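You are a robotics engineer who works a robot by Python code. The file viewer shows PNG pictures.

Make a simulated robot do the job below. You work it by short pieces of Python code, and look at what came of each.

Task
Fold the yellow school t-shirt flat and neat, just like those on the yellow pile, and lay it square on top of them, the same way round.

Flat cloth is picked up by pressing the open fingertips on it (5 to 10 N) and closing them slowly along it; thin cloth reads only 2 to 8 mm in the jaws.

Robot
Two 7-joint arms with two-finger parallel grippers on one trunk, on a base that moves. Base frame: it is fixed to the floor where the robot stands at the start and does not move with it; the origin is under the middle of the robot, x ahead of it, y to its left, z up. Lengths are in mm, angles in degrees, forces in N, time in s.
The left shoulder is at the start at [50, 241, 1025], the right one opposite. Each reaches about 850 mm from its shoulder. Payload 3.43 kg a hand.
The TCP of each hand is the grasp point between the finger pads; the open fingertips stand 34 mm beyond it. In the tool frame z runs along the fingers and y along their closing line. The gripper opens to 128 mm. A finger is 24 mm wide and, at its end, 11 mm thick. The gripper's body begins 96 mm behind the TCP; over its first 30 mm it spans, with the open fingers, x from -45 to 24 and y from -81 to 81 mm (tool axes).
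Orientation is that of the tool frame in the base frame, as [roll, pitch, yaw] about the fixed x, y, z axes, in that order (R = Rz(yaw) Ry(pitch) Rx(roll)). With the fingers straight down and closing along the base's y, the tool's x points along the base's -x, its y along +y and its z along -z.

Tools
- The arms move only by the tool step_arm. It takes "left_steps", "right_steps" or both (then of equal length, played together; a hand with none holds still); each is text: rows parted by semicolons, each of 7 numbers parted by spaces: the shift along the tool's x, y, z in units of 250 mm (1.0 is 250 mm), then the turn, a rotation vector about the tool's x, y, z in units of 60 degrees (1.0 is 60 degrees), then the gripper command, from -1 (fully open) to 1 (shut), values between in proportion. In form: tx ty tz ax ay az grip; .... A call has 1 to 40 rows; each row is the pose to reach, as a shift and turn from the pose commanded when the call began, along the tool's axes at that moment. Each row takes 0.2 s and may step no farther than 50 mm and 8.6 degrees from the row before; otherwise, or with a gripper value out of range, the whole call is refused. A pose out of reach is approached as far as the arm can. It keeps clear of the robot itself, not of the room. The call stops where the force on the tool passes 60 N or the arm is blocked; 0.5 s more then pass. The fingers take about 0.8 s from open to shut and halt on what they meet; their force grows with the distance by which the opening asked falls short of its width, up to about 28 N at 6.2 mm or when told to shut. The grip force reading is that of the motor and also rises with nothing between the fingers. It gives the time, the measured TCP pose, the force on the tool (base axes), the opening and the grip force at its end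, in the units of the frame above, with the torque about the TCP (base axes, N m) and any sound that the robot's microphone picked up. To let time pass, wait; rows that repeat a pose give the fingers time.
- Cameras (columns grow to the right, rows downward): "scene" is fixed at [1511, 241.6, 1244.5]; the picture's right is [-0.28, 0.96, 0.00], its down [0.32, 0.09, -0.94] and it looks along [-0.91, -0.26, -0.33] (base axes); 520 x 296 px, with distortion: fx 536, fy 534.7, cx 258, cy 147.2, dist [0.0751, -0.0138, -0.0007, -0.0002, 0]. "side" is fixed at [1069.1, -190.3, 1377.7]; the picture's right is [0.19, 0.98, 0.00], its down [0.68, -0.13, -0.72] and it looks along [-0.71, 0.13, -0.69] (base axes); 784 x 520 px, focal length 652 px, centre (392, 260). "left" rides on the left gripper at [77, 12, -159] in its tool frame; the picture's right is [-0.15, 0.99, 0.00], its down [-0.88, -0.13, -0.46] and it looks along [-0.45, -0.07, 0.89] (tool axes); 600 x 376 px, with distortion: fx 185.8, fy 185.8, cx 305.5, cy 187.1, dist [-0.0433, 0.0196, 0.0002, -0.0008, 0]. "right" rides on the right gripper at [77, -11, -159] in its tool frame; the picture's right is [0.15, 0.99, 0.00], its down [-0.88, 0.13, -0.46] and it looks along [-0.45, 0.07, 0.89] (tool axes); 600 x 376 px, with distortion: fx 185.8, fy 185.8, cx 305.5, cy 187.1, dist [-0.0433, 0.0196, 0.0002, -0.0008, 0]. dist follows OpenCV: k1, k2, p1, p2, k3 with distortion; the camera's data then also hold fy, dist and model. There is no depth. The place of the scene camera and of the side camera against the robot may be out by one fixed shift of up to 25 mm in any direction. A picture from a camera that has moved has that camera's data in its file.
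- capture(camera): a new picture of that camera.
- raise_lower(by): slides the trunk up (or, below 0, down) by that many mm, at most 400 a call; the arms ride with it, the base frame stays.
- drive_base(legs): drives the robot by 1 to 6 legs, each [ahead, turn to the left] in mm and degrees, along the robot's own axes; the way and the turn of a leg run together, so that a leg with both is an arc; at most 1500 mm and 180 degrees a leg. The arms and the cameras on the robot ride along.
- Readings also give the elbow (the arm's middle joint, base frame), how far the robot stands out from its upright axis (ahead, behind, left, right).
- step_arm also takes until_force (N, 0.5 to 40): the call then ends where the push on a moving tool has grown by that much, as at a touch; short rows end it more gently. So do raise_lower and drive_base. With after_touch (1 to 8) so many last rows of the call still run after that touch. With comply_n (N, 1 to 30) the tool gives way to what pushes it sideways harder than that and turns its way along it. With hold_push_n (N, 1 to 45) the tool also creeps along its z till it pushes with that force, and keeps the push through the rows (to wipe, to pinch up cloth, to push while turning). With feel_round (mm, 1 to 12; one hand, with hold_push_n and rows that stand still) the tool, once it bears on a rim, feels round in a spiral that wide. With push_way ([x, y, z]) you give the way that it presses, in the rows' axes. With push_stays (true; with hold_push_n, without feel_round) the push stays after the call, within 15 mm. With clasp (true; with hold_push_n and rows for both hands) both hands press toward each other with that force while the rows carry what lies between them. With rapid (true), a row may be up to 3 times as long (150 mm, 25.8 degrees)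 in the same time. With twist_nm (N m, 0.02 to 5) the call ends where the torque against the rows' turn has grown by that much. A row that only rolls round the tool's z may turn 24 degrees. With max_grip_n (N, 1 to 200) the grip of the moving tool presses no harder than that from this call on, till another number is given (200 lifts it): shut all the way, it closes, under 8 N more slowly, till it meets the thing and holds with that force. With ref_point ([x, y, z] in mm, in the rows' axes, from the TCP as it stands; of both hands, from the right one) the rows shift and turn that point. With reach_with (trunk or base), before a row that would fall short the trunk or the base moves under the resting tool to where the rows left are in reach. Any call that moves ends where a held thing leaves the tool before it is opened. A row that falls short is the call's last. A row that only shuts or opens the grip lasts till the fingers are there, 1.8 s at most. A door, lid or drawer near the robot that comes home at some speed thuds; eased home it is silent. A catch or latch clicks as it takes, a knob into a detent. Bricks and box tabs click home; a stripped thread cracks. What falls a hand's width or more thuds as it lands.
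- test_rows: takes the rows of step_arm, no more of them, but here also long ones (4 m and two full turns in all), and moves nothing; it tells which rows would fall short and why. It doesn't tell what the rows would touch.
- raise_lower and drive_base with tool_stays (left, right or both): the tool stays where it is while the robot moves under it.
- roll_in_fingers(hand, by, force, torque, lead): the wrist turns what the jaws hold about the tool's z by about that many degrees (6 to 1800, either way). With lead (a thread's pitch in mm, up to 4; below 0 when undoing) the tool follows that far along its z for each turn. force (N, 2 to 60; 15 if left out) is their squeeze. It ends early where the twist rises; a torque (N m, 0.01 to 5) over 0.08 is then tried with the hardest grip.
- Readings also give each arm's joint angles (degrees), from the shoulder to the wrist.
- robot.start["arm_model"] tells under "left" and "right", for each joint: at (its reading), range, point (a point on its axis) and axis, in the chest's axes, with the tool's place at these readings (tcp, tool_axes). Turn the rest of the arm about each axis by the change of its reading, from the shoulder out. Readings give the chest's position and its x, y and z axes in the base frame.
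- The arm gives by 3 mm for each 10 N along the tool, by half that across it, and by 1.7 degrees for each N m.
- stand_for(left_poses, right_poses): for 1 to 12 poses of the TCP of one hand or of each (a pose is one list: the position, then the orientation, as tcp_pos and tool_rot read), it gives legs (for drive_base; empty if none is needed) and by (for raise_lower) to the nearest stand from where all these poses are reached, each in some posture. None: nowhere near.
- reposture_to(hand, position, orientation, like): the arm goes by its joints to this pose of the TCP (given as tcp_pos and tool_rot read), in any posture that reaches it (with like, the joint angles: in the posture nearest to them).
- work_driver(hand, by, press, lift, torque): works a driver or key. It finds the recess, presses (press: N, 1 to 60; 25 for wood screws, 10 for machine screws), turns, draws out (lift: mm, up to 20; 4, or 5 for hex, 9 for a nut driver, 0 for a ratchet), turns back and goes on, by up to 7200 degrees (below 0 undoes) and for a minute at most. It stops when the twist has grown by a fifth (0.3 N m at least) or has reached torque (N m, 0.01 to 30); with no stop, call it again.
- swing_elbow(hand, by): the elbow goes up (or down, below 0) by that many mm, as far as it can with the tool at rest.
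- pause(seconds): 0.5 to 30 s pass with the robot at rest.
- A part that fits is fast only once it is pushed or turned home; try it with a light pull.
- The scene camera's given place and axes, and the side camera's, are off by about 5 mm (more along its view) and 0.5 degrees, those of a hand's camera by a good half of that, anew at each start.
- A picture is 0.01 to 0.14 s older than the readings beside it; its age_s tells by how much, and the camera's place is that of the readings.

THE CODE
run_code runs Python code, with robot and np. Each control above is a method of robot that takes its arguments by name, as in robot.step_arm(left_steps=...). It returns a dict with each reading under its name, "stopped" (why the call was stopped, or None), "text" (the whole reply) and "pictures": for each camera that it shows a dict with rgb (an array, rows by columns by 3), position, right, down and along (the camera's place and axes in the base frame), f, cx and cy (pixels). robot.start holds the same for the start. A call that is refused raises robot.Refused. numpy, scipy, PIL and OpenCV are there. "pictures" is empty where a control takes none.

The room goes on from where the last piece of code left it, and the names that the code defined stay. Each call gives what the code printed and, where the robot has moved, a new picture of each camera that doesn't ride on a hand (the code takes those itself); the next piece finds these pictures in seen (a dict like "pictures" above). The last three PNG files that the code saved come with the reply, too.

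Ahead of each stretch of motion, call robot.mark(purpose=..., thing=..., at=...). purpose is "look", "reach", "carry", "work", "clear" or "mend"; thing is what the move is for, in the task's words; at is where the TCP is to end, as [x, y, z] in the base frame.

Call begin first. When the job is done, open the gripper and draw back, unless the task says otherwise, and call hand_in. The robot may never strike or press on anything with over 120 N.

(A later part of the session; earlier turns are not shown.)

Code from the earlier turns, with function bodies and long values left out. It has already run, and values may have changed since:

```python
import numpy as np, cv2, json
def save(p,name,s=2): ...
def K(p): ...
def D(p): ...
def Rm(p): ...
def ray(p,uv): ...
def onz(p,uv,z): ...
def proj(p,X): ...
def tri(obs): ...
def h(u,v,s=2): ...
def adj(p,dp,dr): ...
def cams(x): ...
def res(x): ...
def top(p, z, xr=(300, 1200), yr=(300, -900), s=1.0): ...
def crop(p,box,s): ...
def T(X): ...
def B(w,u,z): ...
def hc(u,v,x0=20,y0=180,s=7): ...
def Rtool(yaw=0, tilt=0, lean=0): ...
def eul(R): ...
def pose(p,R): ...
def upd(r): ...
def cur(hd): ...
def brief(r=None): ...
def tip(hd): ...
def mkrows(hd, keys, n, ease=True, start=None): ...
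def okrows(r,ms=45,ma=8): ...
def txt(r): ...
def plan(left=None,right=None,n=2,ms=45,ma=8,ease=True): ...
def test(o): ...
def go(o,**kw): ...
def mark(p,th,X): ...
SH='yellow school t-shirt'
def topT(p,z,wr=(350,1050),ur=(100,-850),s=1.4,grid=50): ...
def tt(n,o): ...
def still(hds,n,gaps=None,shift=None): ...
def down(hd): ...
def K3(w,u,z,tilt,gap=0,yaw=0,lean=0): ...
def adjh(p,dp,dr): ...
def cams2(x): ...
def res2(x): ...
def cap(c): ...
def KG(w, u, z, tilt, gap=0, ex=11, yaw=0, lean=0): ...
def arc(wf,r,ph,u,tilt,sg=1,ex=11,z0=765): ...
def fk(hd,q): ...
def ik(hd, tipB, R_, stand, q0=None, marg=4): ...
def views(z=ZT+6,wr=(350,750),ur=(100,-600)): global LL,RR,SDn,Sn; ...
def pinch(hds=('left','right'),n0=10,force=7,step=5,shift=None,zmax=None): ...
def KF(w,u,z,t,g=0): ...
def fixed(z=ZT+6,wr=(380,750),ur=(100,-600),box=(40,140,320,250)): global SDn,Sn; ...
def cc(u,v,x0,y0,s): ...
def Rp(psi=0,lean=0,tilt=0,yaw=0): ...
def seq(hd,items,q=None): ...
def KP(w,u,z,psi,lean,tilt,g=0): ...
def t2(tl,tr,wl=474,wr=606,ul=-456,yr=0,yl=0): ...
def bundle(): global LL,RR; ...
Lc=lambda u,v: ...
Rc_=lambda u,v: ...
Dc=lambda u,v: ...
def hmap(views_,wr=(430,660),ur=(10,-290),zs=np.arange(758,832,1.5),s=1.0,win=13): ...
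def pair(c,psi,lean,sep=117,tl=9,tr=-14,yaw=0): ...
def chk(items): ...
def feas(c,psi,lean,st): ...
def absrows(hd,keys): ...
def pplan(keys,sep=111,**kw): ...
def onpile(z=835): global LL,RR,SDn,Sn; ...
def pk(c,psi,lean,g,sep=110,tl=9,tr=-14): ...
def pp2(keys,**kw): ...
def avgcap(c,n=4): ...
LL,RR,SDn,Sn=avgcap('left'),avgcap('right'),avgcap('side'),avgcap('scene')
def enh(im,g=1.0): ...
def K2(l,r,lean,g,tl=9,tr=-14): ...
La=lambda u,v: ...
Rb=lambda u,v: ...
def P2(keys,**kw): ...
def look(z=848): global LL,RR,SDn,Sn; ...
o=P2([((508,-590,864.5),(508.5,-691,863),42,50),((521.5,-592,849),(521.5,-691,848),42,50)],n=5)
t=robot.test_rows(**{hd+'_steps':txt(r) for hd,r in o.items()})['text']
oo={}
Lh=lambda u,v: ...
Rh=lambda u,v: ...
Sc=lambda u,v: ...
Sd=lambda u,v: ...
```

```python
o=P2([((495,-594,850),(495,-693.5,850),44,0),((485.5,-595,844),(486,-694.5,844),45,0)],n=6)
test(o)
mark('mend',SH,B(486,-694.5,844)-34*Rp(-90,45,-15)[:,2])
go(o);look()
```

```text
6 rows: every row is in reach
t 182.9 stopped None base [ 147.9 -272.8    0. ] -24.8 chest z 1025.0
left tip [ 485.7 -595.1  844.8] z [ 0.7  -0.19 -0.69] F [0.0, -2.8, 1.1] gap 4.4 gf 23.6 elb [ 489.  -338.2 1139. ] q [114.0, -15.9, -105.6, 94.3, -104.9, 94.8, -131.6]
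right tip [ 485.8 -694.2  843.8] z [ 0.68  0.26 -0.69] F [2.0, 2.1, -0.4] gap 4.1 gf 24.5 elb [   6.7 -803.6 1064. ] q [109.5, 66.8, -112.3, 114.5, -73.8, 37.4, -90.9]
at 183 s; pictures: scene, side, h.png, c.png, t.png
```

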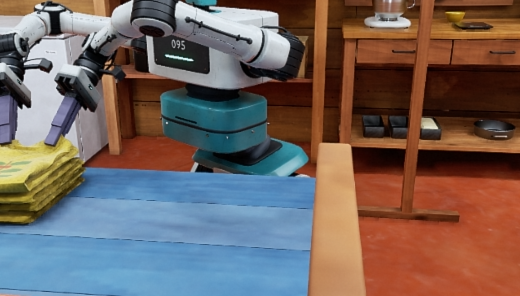

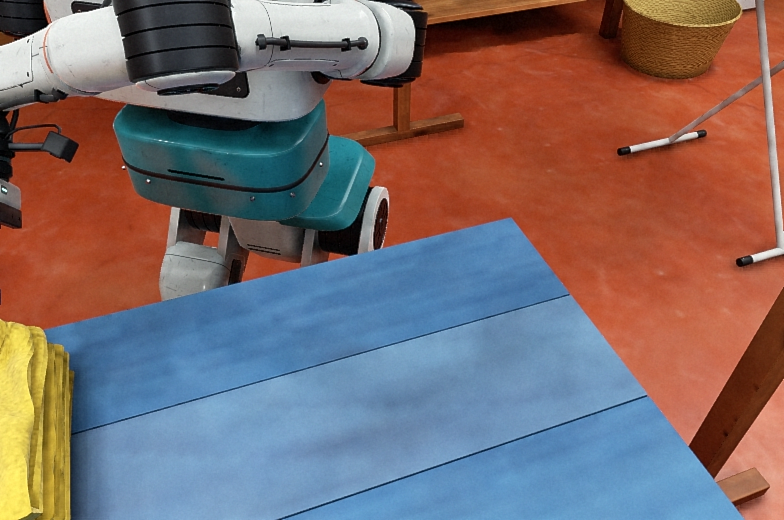

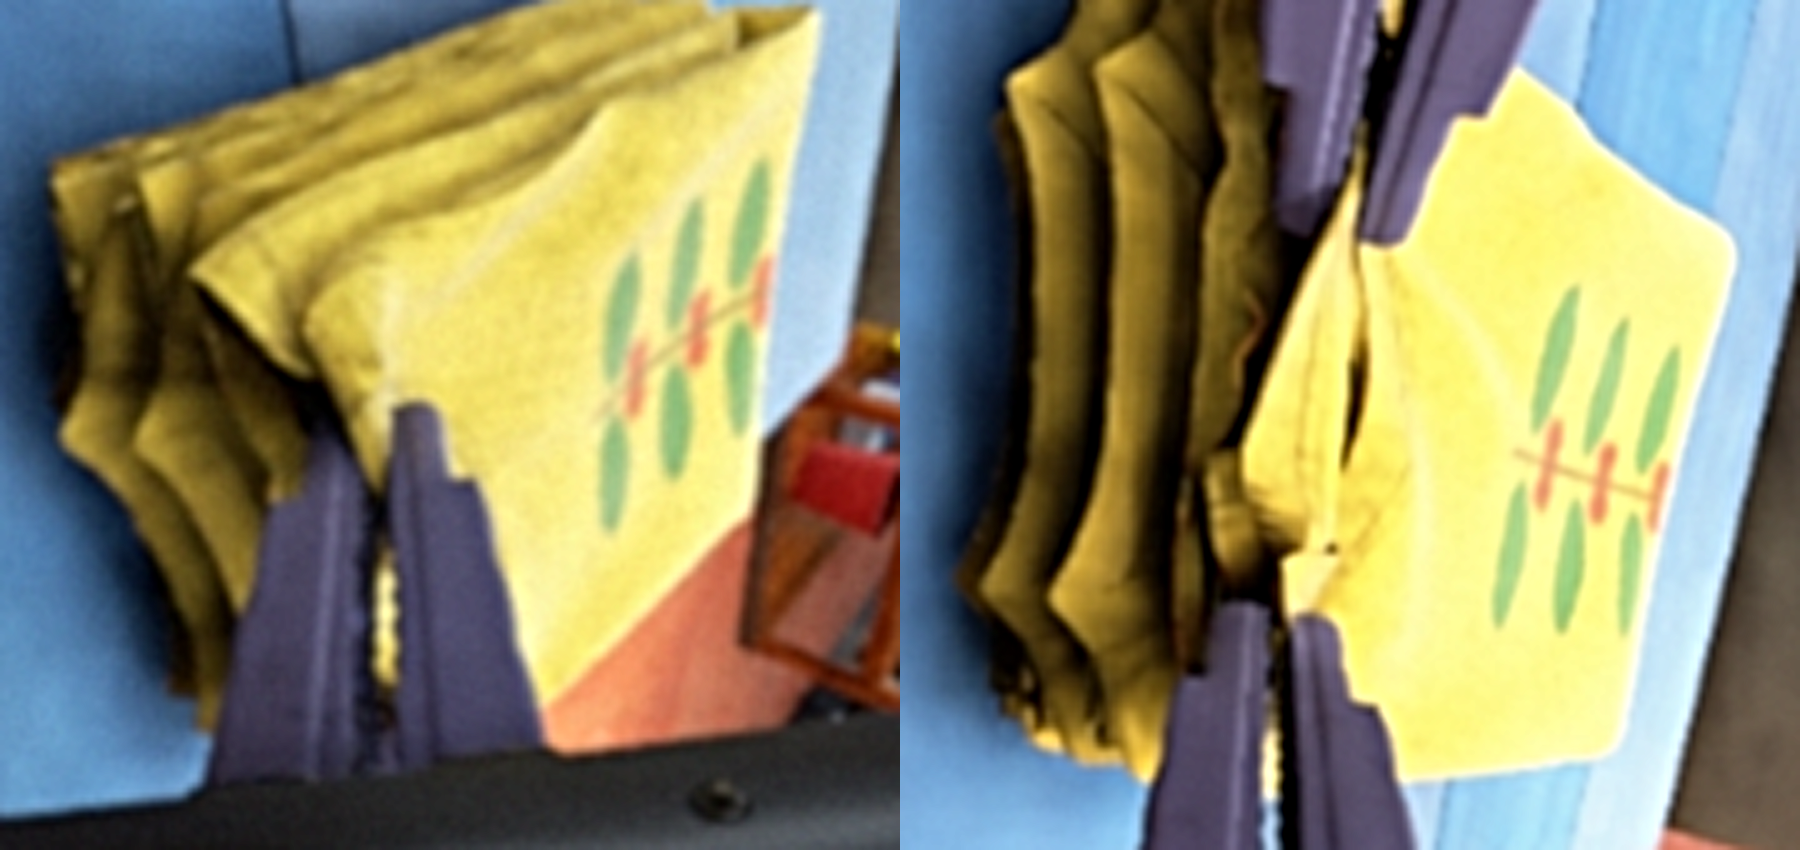

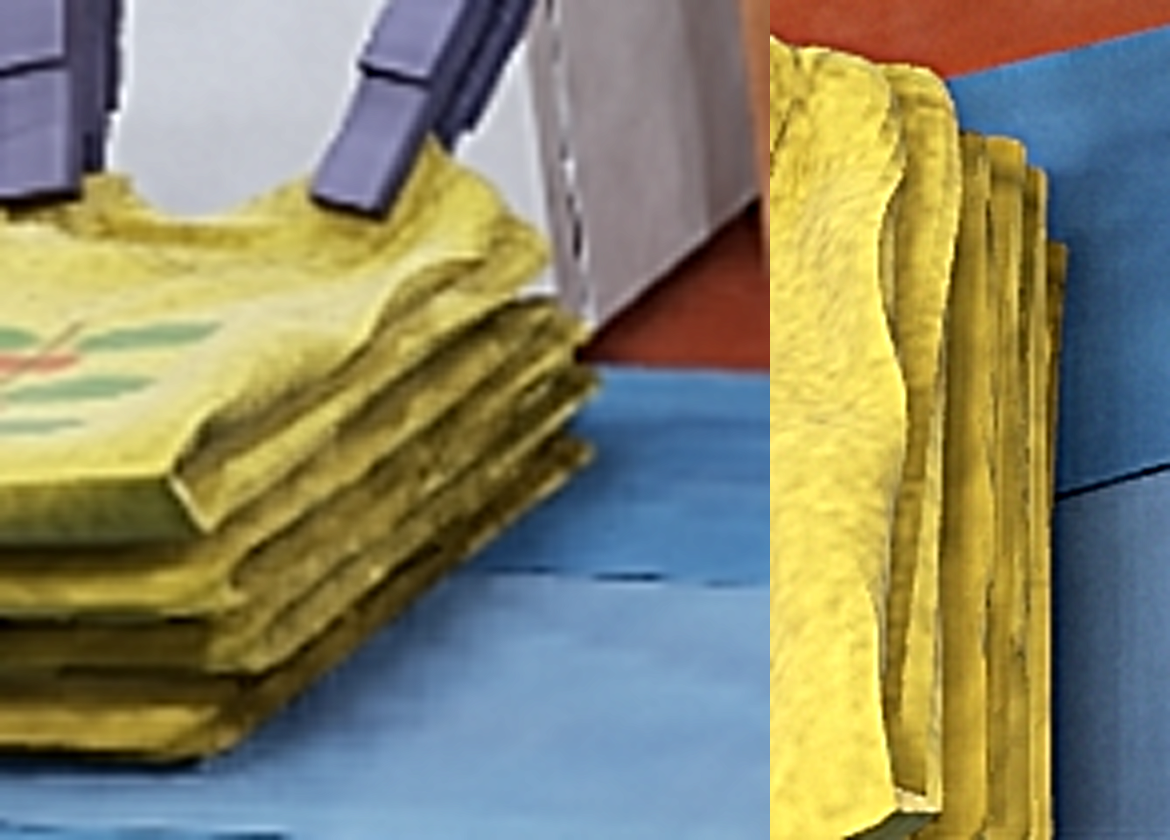

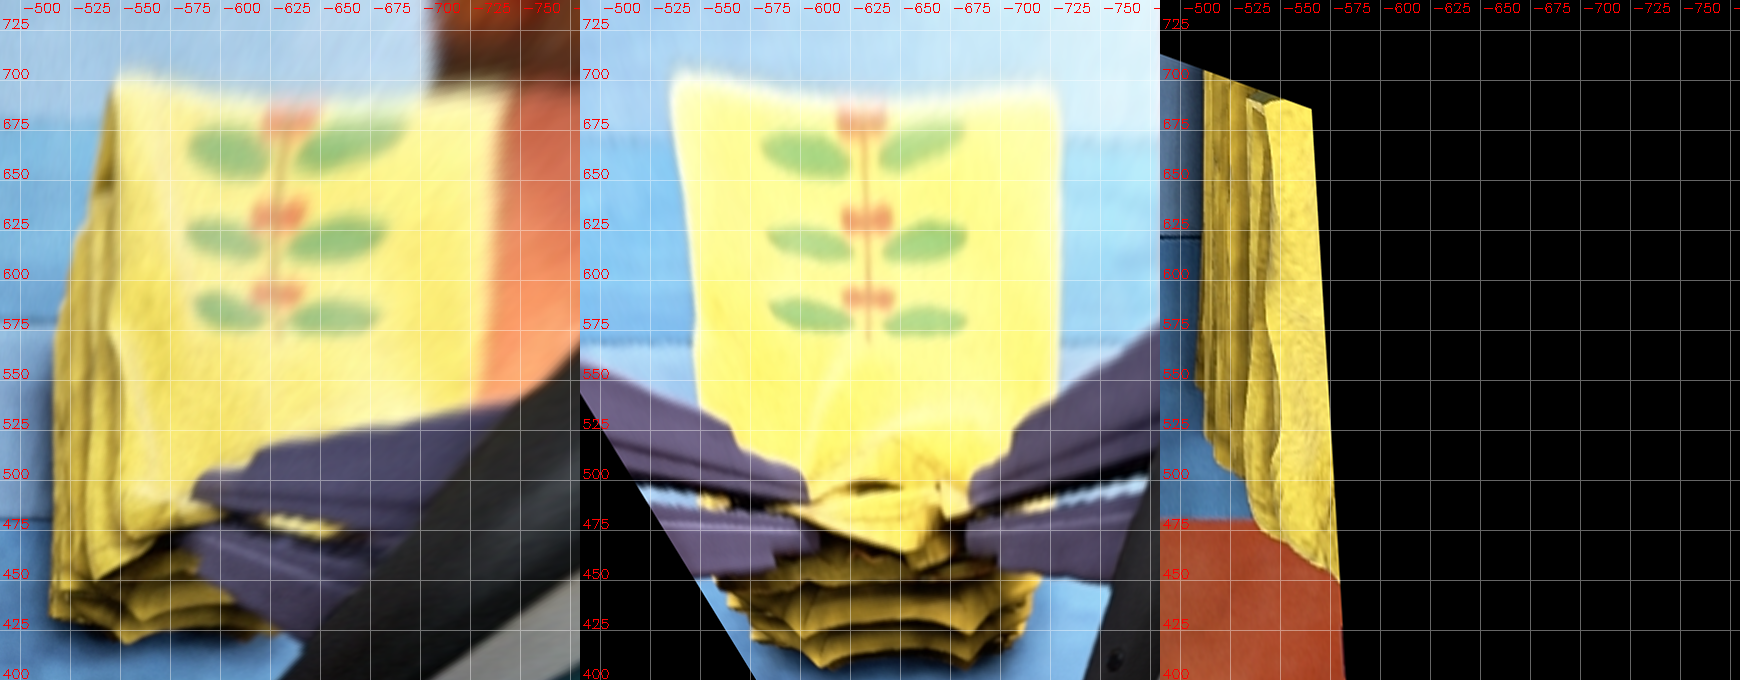

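```python
tt('red1',[(LL,Lh(636,380)),(RR,Rh(1550,463))])
tt('red2',[(LL,Lh(699,330)),(RR,Rh(1603,481))])
tt('leaf L1',[(LL,Lh(620,313)),(RR,Rh(1556,357)),(Sn,Sc(160,335))])
tt('leaf R1',[(LL,Lh(613,475)),(RR,Rh(1510,555))])
tt('leaf L3',[(LL,Lh(750,222)),(RR,Rh(1659,410))])
tt('leaf R3',[(LL,Lh(740,378)),(RR,Rh(1630,575))])
tt('far right top',[(LL,Lh(757,515)),(RR,Rh(1615,750))])
tt('far left top',[(LL,Lh(820,10)),(RR,Rh(1733,240)),(Sn,Sc(175,475)),(SDn,Sd(895,795))])
tt('far left bottom',[(Sn,Sc(207,530)),(SDn,Sd(938,808))])
tt('far left bottom',[(LL,Lh(735,15)),(Sn,Sc(207,530)),(SDn,Sd(938,808))])
tt('hem left corner',[(LL,Lh(190,272)),(Sn,Sc(550,262))])
tt('pile near-left corner',[(LL,Lh(140,165)),(Sn,Sc(585,330))])
tt('pile tip L',[(LL,Lh(135,432)),(RR,Rh(1095,70))])
tt('pile tip R',[(RR,Rh(1050,600)),(LL,Lh(135,432))]) if False else None
save(np.hstack([enh(crop(LL,(200,60,420,260),4),.7),enh(crop(RR,(200,0,420,200),4),.7)]),'h.png',1)
```

```text
red1 [ 599.5 -632.3  844.1] [array([-0.1, -0. ]), array([0.1, 0. ])]
red2 [ 637.8 -631.6  845. ] [array([-0.3, -0. ]), array([0.3, 0.1])]
leaf L1 [ 585.7 -602.2  845.5] [array([-0.8, -0.7]), array([-0.4, -1.5]), array([-1.8, -0.7])]
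leaf R1 [ 587.6 -661.8  843.4] [array([-0.2, -0. ]), array([0.2, 0.1])]
leaf L3 [ 662.9 -602.8  848.3] [array([-0.1, -0. ]), array([0.1, 0. ])]
leaf R3 [ 662.6 -660.4  850.6] [array([ 0., -0.]), array([-0.,  0.])]
far right top [ 669.8 -724.3  858.5] [array([-0.9, -0.1]), array([0.9, 0.2])]
far left top [ 686.7 -540.4  850.8] [array([-1.6, -2.9]), array([-0.8,  1.1]), array([-1.8, -2.2]), array([0.5, 0.4])]
far left bottom [ 674.9 -540.3  825.1] [array([-0.9,  0.2]), array([ 1.5, -1.3])]
far left bottom [ 677.3 -540.8  828.4] [array([-1.5, -2.3]), array([-2. , -0.9]), array([-0.5, -0.5])]
hem left corner [ 462.4 -544.2  825.3] [array([-1.8, -2.1]), array([-1.1, -0.5])]
pile near-left corner [ 471.1 -529.5  805.2] [array([-0.6, -0.8]), array([-0.4, -0.1])]
pile tip L [ 449.1 -581.6  807.2] [array([-0.9,  0.1]), array([0.9, 0.4])]
at 183 s; pictures: h.png
```

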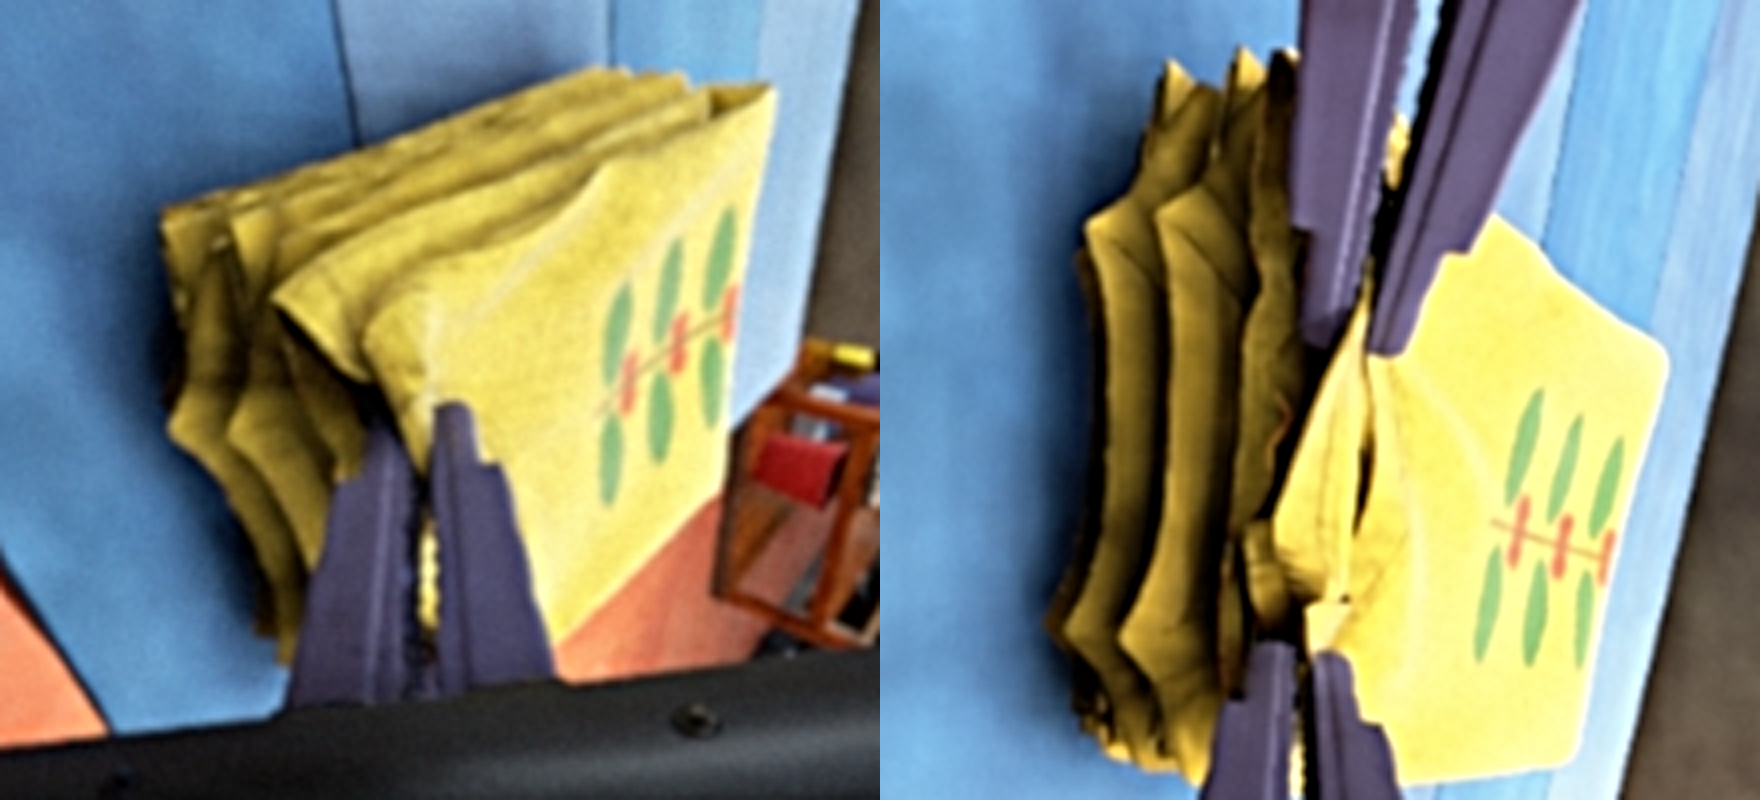

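```python
oo={}
for hd,u,tl in(('left',-595,11),('right',-694.5,-15)):
    ks=[(B(486.5,u,845),Rp(-90,45,tl),12),(B(487,u,846),Rp(-90,45,tl),20),(B(487,u,846),Rp(-90,45,tl),20)]
    for w,z,ln,g in[(482,846,44.5,20),(474,846,43.5,20),(465,845,42,20),(456,842,40.5,20),(447,838,39,20),(438,836,37,20),(431,839,35,20),(429,850,33.5,18),(433,866,32.5,12),(440,880,32,6),(444,886,32,0)]:
        ks.append((B(w,u+(0 if z<845.5 or w>470 else (z-845)/41*(8 if hd=='left' else 0)),z),Rp(-90,ln,tl),g))
    oo[hd]=absrows(hd,ks)
test(oo)
t=robot.test_rows(**{hd+'_steps':txt(r) for hd,r in oo.items()})['text']
if 'every row' in t:
    mark('clear',SH,B(444,-694.5,886)-34*Rp(-90,32,-15)[:,2])
    go(oo);look(842)
    save(np.hstack([enh(crop(LL,(240,50,440,250),4.5),.7),enh(crop(RR,(240,10,440,210),4.5),.7)]),'h.png',1)
```

```text
14 rows: every row is in reach
t 186.2 stopped None base [ 147.9 -272.8    0. ] -24.8 chest z 1024.4
left tip [ 443.9 -587.2  885.9] z [ 0.52 -0.19 -0.83] F [-1.7, -1.8, 0.6] gap 0.0 gf 21.7 elb [ 509.5 -319.4 1147. ] q [114.1, -10.4, -92.5, 94.7, -96.7, 97.2, -135.6]
right tip [ 443.6 -694.5  886.4] z [ 0.51  0.26 -0.82] F [0.8, 0.8, -2.5] gap 0.0 gf 21.3 elb [   7.4 -799.7 1090. ] q [119.2, 65.1, -109.4, 111.7, -65.5, 59.0, -86.5]
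at 186 s; pictures: scene, side, c.png, t.png, h.png
```

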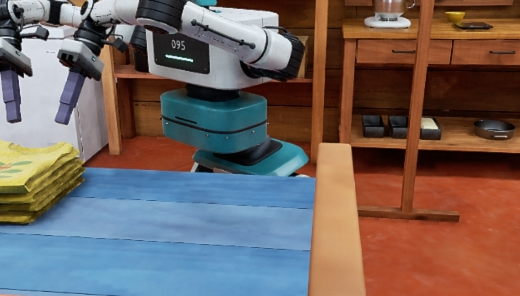

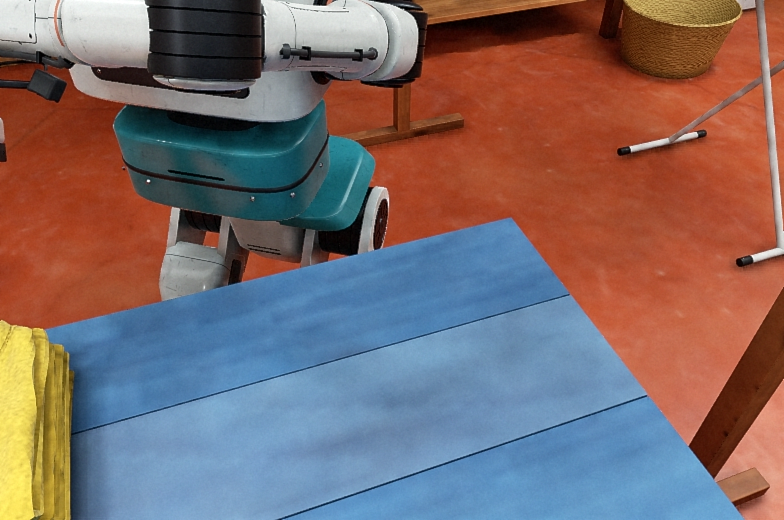

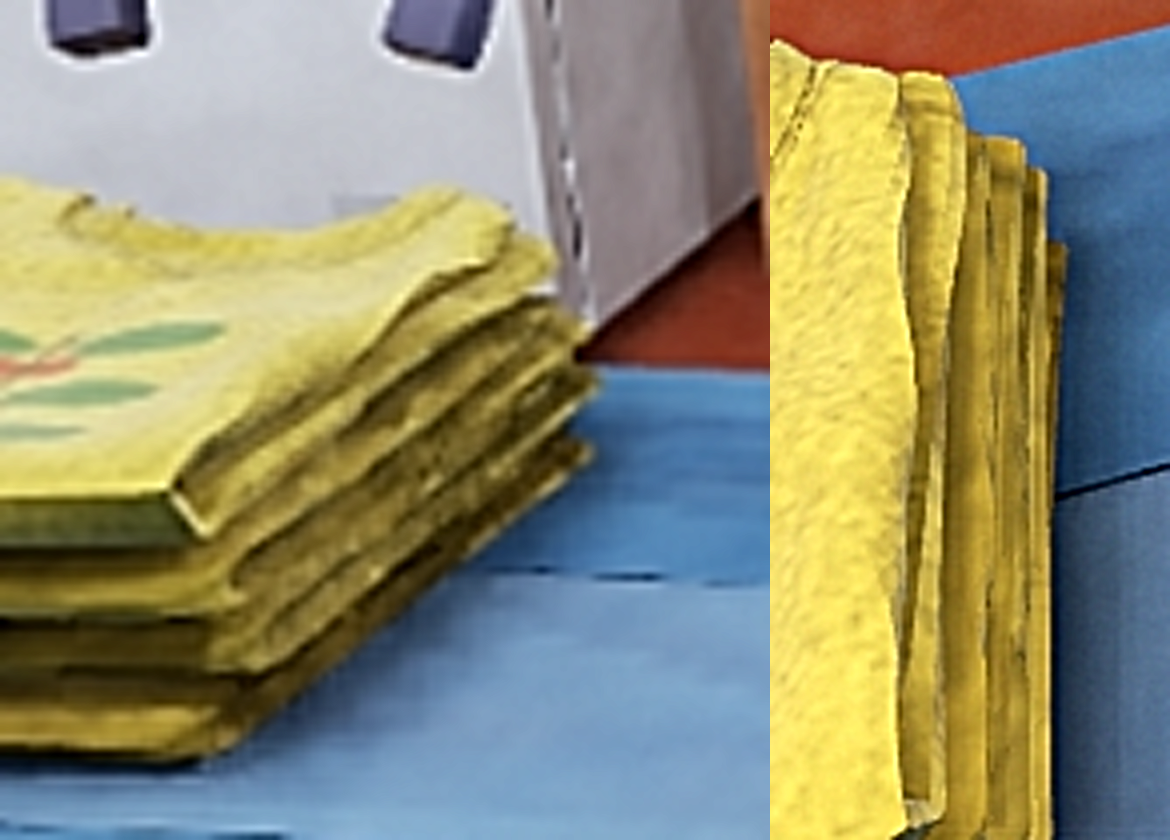

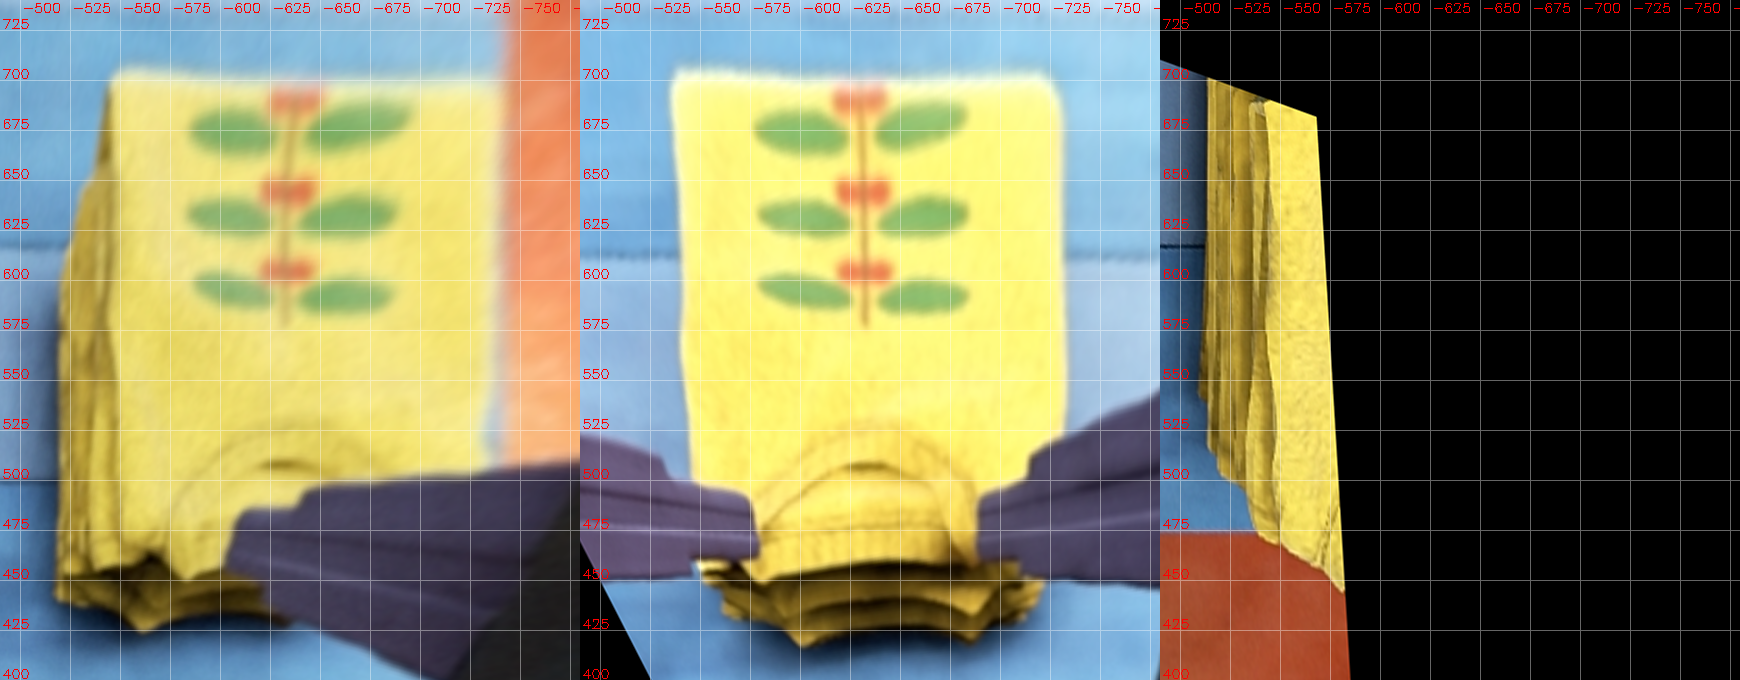

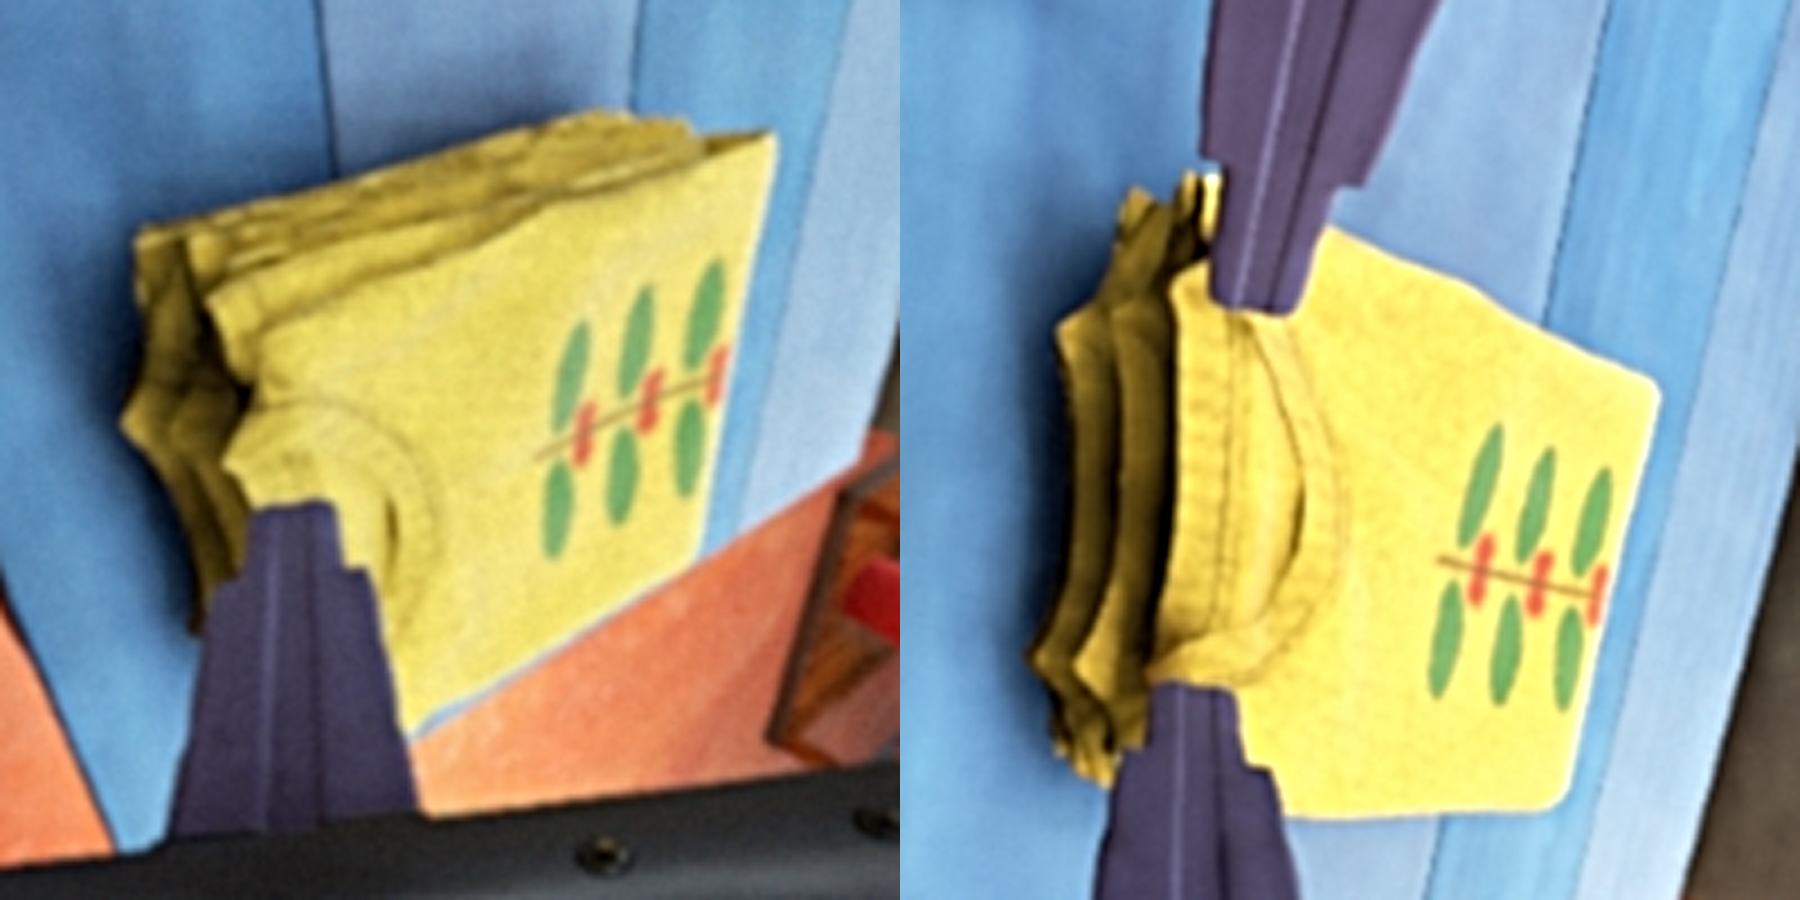

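```python
L5=lambda u,v: cc(u,v,240,50,4.5); R5=lambda u,v: cc(u-900,v,240,10,4.5)
tt('red1',[(LL,L5(584,434)),(RR,R5(1481,570))])
tt('red2',[(LL,L5(651,399)),(RR,R5(1540,583))])
tt('red3',[(LL,L5(717,376)),(RR,R5(1596,596))])
tt('leaf L3',[(LL,L5(706,315)),(RR,R5(1598,520))])
tt('leaf R3',[(LL,L5(689,449)),(RR,R5(1569,660))])
tt('far right top',[(LL,L5(697,562)),(RR,R5(1558,805))])
tt('far left top',[(LL,L5(777,135)),(RR,R5(1659,388)),(Sn,Sc(172,492)),(SDn,Sd(905,803))])
tt('collar tip L',[(LL,L5(224,461)),(RR,R5(1170,283))])
tt('collar front',[(LL,L5(397,515)),(RR,R5(1303,505))])
tt('L shoulder',[(LL,L5(256,350)),(Sn,Sc(508,215)),(SDn,Sd(895,75))])
tt('L hem',[(LL,L5(206,297)),(Sn,Sc(555,265))])
tt('L hem top',[(Sn,Sc(545,243)),(SDn,Sd(945,78))])
tt('right shoulder',[(LL,L5(410,735)),(RR,R5(1280,818))])
ws,us,Z,Q=hmap([LL,RR],wr=(440,700),ur=(-520,-740),zs=np.arange(815,875,1.0),s=1.0,win=17)
ui=[i for i,u in enumerate(us) if int(round(-u))%10==0]
print('    ',' '.join('%4d'%us[i] for i in ui))
for j,w in enumerate(ws):
    if int(round(w))%10==0: print('%4d'%w,' '.join(('%4d'%Z[j,i] if Q[j,i]>0.6 else '   .') for i in ui))
save(np.hstack([enh(crop(Sn,(0,125,100,235),8),.5),enh(crop(SDn,(0,310,90,520),4),.5)[:880] if False else cv2.resize(enh(crop(SDn,(0,300,100,520),4),.5),(400,880))]),'c.png',1)
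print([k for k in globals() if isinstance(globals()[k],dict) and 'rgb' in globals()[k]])
```

```text
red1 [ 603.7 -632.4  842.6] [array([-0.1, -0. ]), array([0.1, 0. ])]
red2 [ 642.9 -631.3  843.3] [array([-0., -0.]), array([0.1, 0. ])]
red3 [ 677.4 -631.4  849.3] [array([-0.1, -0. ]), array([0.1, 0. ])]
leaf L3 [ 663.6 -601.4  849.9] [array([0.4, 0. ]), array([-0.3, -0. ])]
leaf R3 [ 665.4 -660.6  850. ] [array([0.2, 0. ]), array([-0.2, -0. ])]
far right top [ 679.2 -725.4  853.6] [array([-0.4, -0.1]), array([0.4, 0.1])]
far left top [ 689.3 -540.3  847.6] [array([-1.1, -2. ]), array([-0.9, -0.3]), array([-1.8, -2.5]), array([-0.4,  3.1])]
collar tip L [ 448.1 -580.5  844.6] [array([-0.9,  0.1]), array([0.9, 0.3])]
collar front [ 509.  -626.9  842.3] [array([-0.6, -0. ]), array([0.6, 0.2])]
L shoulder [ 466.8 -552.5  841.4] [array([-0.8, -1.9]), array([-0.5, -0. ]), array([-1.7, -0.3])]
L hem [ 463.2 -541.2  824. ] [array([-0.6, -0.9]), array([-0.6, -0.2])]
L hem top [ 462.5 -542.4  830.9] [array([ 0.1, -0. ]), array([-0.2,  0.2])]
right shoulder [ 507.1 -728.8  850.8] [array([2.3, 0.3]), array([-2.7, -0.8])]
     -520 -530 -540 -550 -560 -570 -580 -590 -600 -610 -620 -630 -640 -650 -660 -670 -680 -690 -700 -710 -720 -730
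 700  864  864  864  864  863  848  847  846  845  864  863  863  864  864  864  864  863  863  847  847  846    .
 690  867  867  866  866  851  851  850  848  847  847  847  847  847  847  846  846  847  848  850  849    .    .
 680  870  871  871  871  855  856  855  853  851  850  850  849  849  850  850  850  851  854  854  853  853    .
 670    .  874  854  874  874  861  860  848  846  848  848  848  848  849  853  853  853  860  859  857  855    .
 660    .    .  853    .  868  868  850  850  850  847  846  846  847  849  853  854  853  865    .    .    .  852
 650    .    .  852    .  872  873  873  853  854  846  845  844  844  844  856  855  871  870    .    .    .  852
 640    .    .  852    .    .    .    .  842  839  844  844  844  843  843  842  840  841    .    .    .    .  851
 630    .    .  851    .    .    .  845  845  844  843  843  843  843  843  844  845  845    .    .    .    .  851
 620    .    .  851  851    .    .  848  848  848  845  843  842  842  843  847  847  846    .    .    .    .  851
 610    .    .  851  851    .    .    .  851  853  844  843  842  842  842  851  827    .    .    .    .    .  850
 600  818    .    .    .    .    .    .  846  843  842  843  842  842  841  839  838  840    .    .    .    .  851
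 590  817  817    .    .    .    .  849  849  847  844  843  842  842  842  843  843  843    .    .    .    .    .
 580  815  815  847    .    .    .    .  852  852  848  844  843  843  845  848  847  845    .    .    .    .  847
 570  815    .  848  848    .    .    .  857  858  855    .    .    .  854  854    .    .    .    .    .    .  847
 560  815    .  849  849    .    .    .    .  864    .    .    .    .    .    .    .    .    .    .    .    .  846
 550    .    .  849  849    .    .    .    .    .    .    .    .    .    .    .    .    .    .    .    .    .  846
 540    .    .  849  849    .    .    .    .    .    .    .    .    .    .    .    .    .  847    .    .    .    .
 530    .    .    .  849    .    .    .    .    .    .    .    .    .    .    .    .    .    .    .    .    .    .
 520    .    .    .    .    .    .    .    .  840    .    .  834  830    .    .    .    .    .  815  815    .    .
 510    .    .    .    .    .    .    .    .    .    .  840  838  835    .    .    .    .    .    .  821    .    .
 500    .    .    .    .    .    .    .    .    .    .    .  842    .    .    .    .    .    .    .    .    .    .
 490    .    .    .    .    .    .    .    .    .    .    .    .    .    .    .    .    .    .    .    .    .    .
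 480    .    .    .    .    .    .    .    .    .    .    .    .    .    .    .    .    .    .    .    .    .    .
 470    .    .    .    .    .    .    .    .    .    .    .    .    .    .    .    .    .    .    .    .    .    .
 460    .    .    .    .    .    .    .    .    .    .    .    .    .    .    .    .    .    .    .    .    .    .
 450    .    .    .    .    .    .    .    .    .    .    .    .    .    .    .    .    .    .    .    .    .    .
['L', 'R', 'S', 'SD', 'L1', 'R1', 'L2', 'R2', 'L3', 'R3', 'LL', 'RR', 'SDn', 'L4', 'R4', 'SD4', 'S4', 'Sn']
at 186 s; pictures: c.png
```

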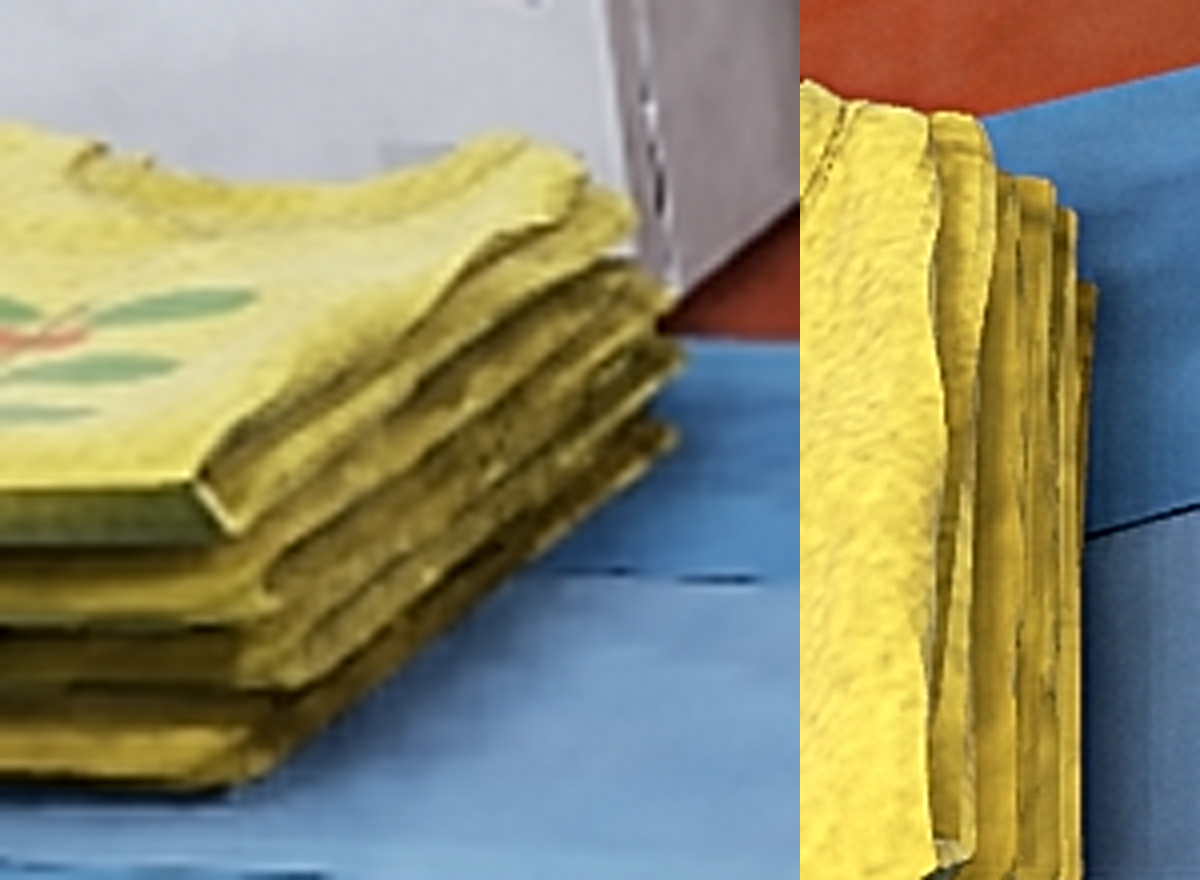

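```python
def P3(keys,tl=5,tr=-8,**kw):
    ab=[K2(*k,tl=tl,tr=tr) for k in keys];return plan(left=[a for a,b in ab],right=[b for a,b in ab],**kw)
for ln in(44,48,52):
    o=P3([((560,-570,890),(560,-702,890),ln-8,0),((655,-562,882),(652,-704,884),ln,0),((670,-562,863),(665,-704,868),ln,0),((676,-562,844),(674,-704,845),ln,0)],n=10)
    test(o)
```

```text
13 rows: every row is in reach
13 rows: every row is in reach
13 rows: every row is in reach
at 186 s; pictures: scene, side
```

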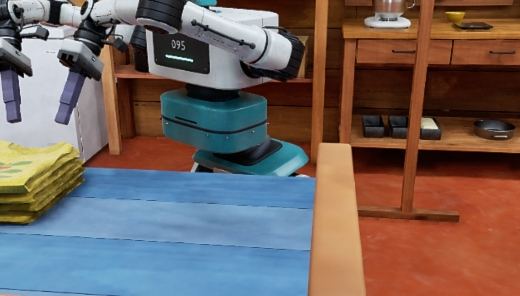

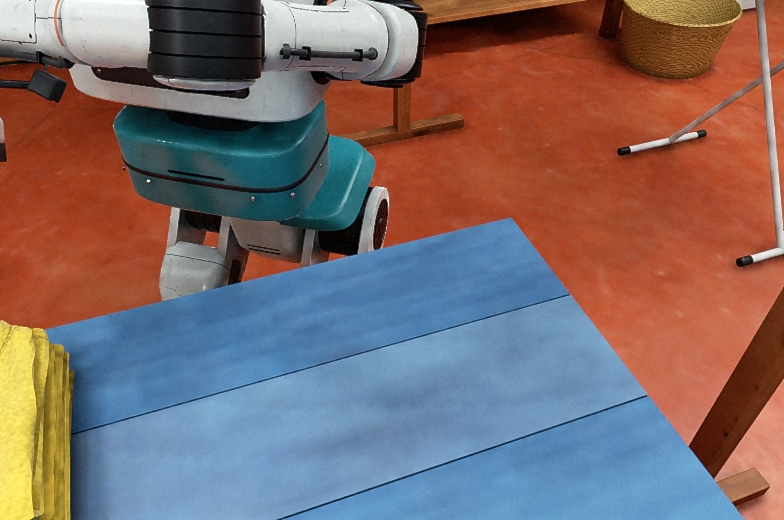

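```python
o=P3([((560,-570,890),(560,-702,890),40,0),((662,-564,882),(657,-702,885),48,0),((679,-564,863),(673,-702,868),48,0),((685,-564,845),(682,-702,846),48,0)],n=14)
test(o)
mark('work',SH,B(682,-702,846)-34*Rp(-90,48,-8)[:,2])
go(o);look(838)
save(np.hstack([enh(crop(LL,(60,40,420,300),2.5),.5),enh(crop(RR,(60,0,420,260),2.5),.5)]),'h.png',1)
```

```text
14 rows: every row is in reach
t 189.3 stopped None base [ 147.9 -272.8    0. ] -24.8 chest z 1025.3
left tip [ 685.3 -563.9  844.2] z [ 0.74 -0.09 -0.67] F [-1.7, -1.8, 2.8] gap 0.0 gf 21.6 elb [ 570.  -267.9 1119. ] q [109.0, 3.5, -112.9, 87.4, -115.0, 87.0, -151.9]
right tip [ 682.5 -701.7  846.4] z [ 0.74  0.14 -0.66] F [0.7, 1.8, 0.8] gap 0.0 gf 21.9 elb [ 188.1 -774.8 1073. ] q [101.5, 32.5, -108.4, 80.1, -78.1, 31.1, -83.0]
at 189 s; pictures: scene, side, c.png, t.png, h.png
```

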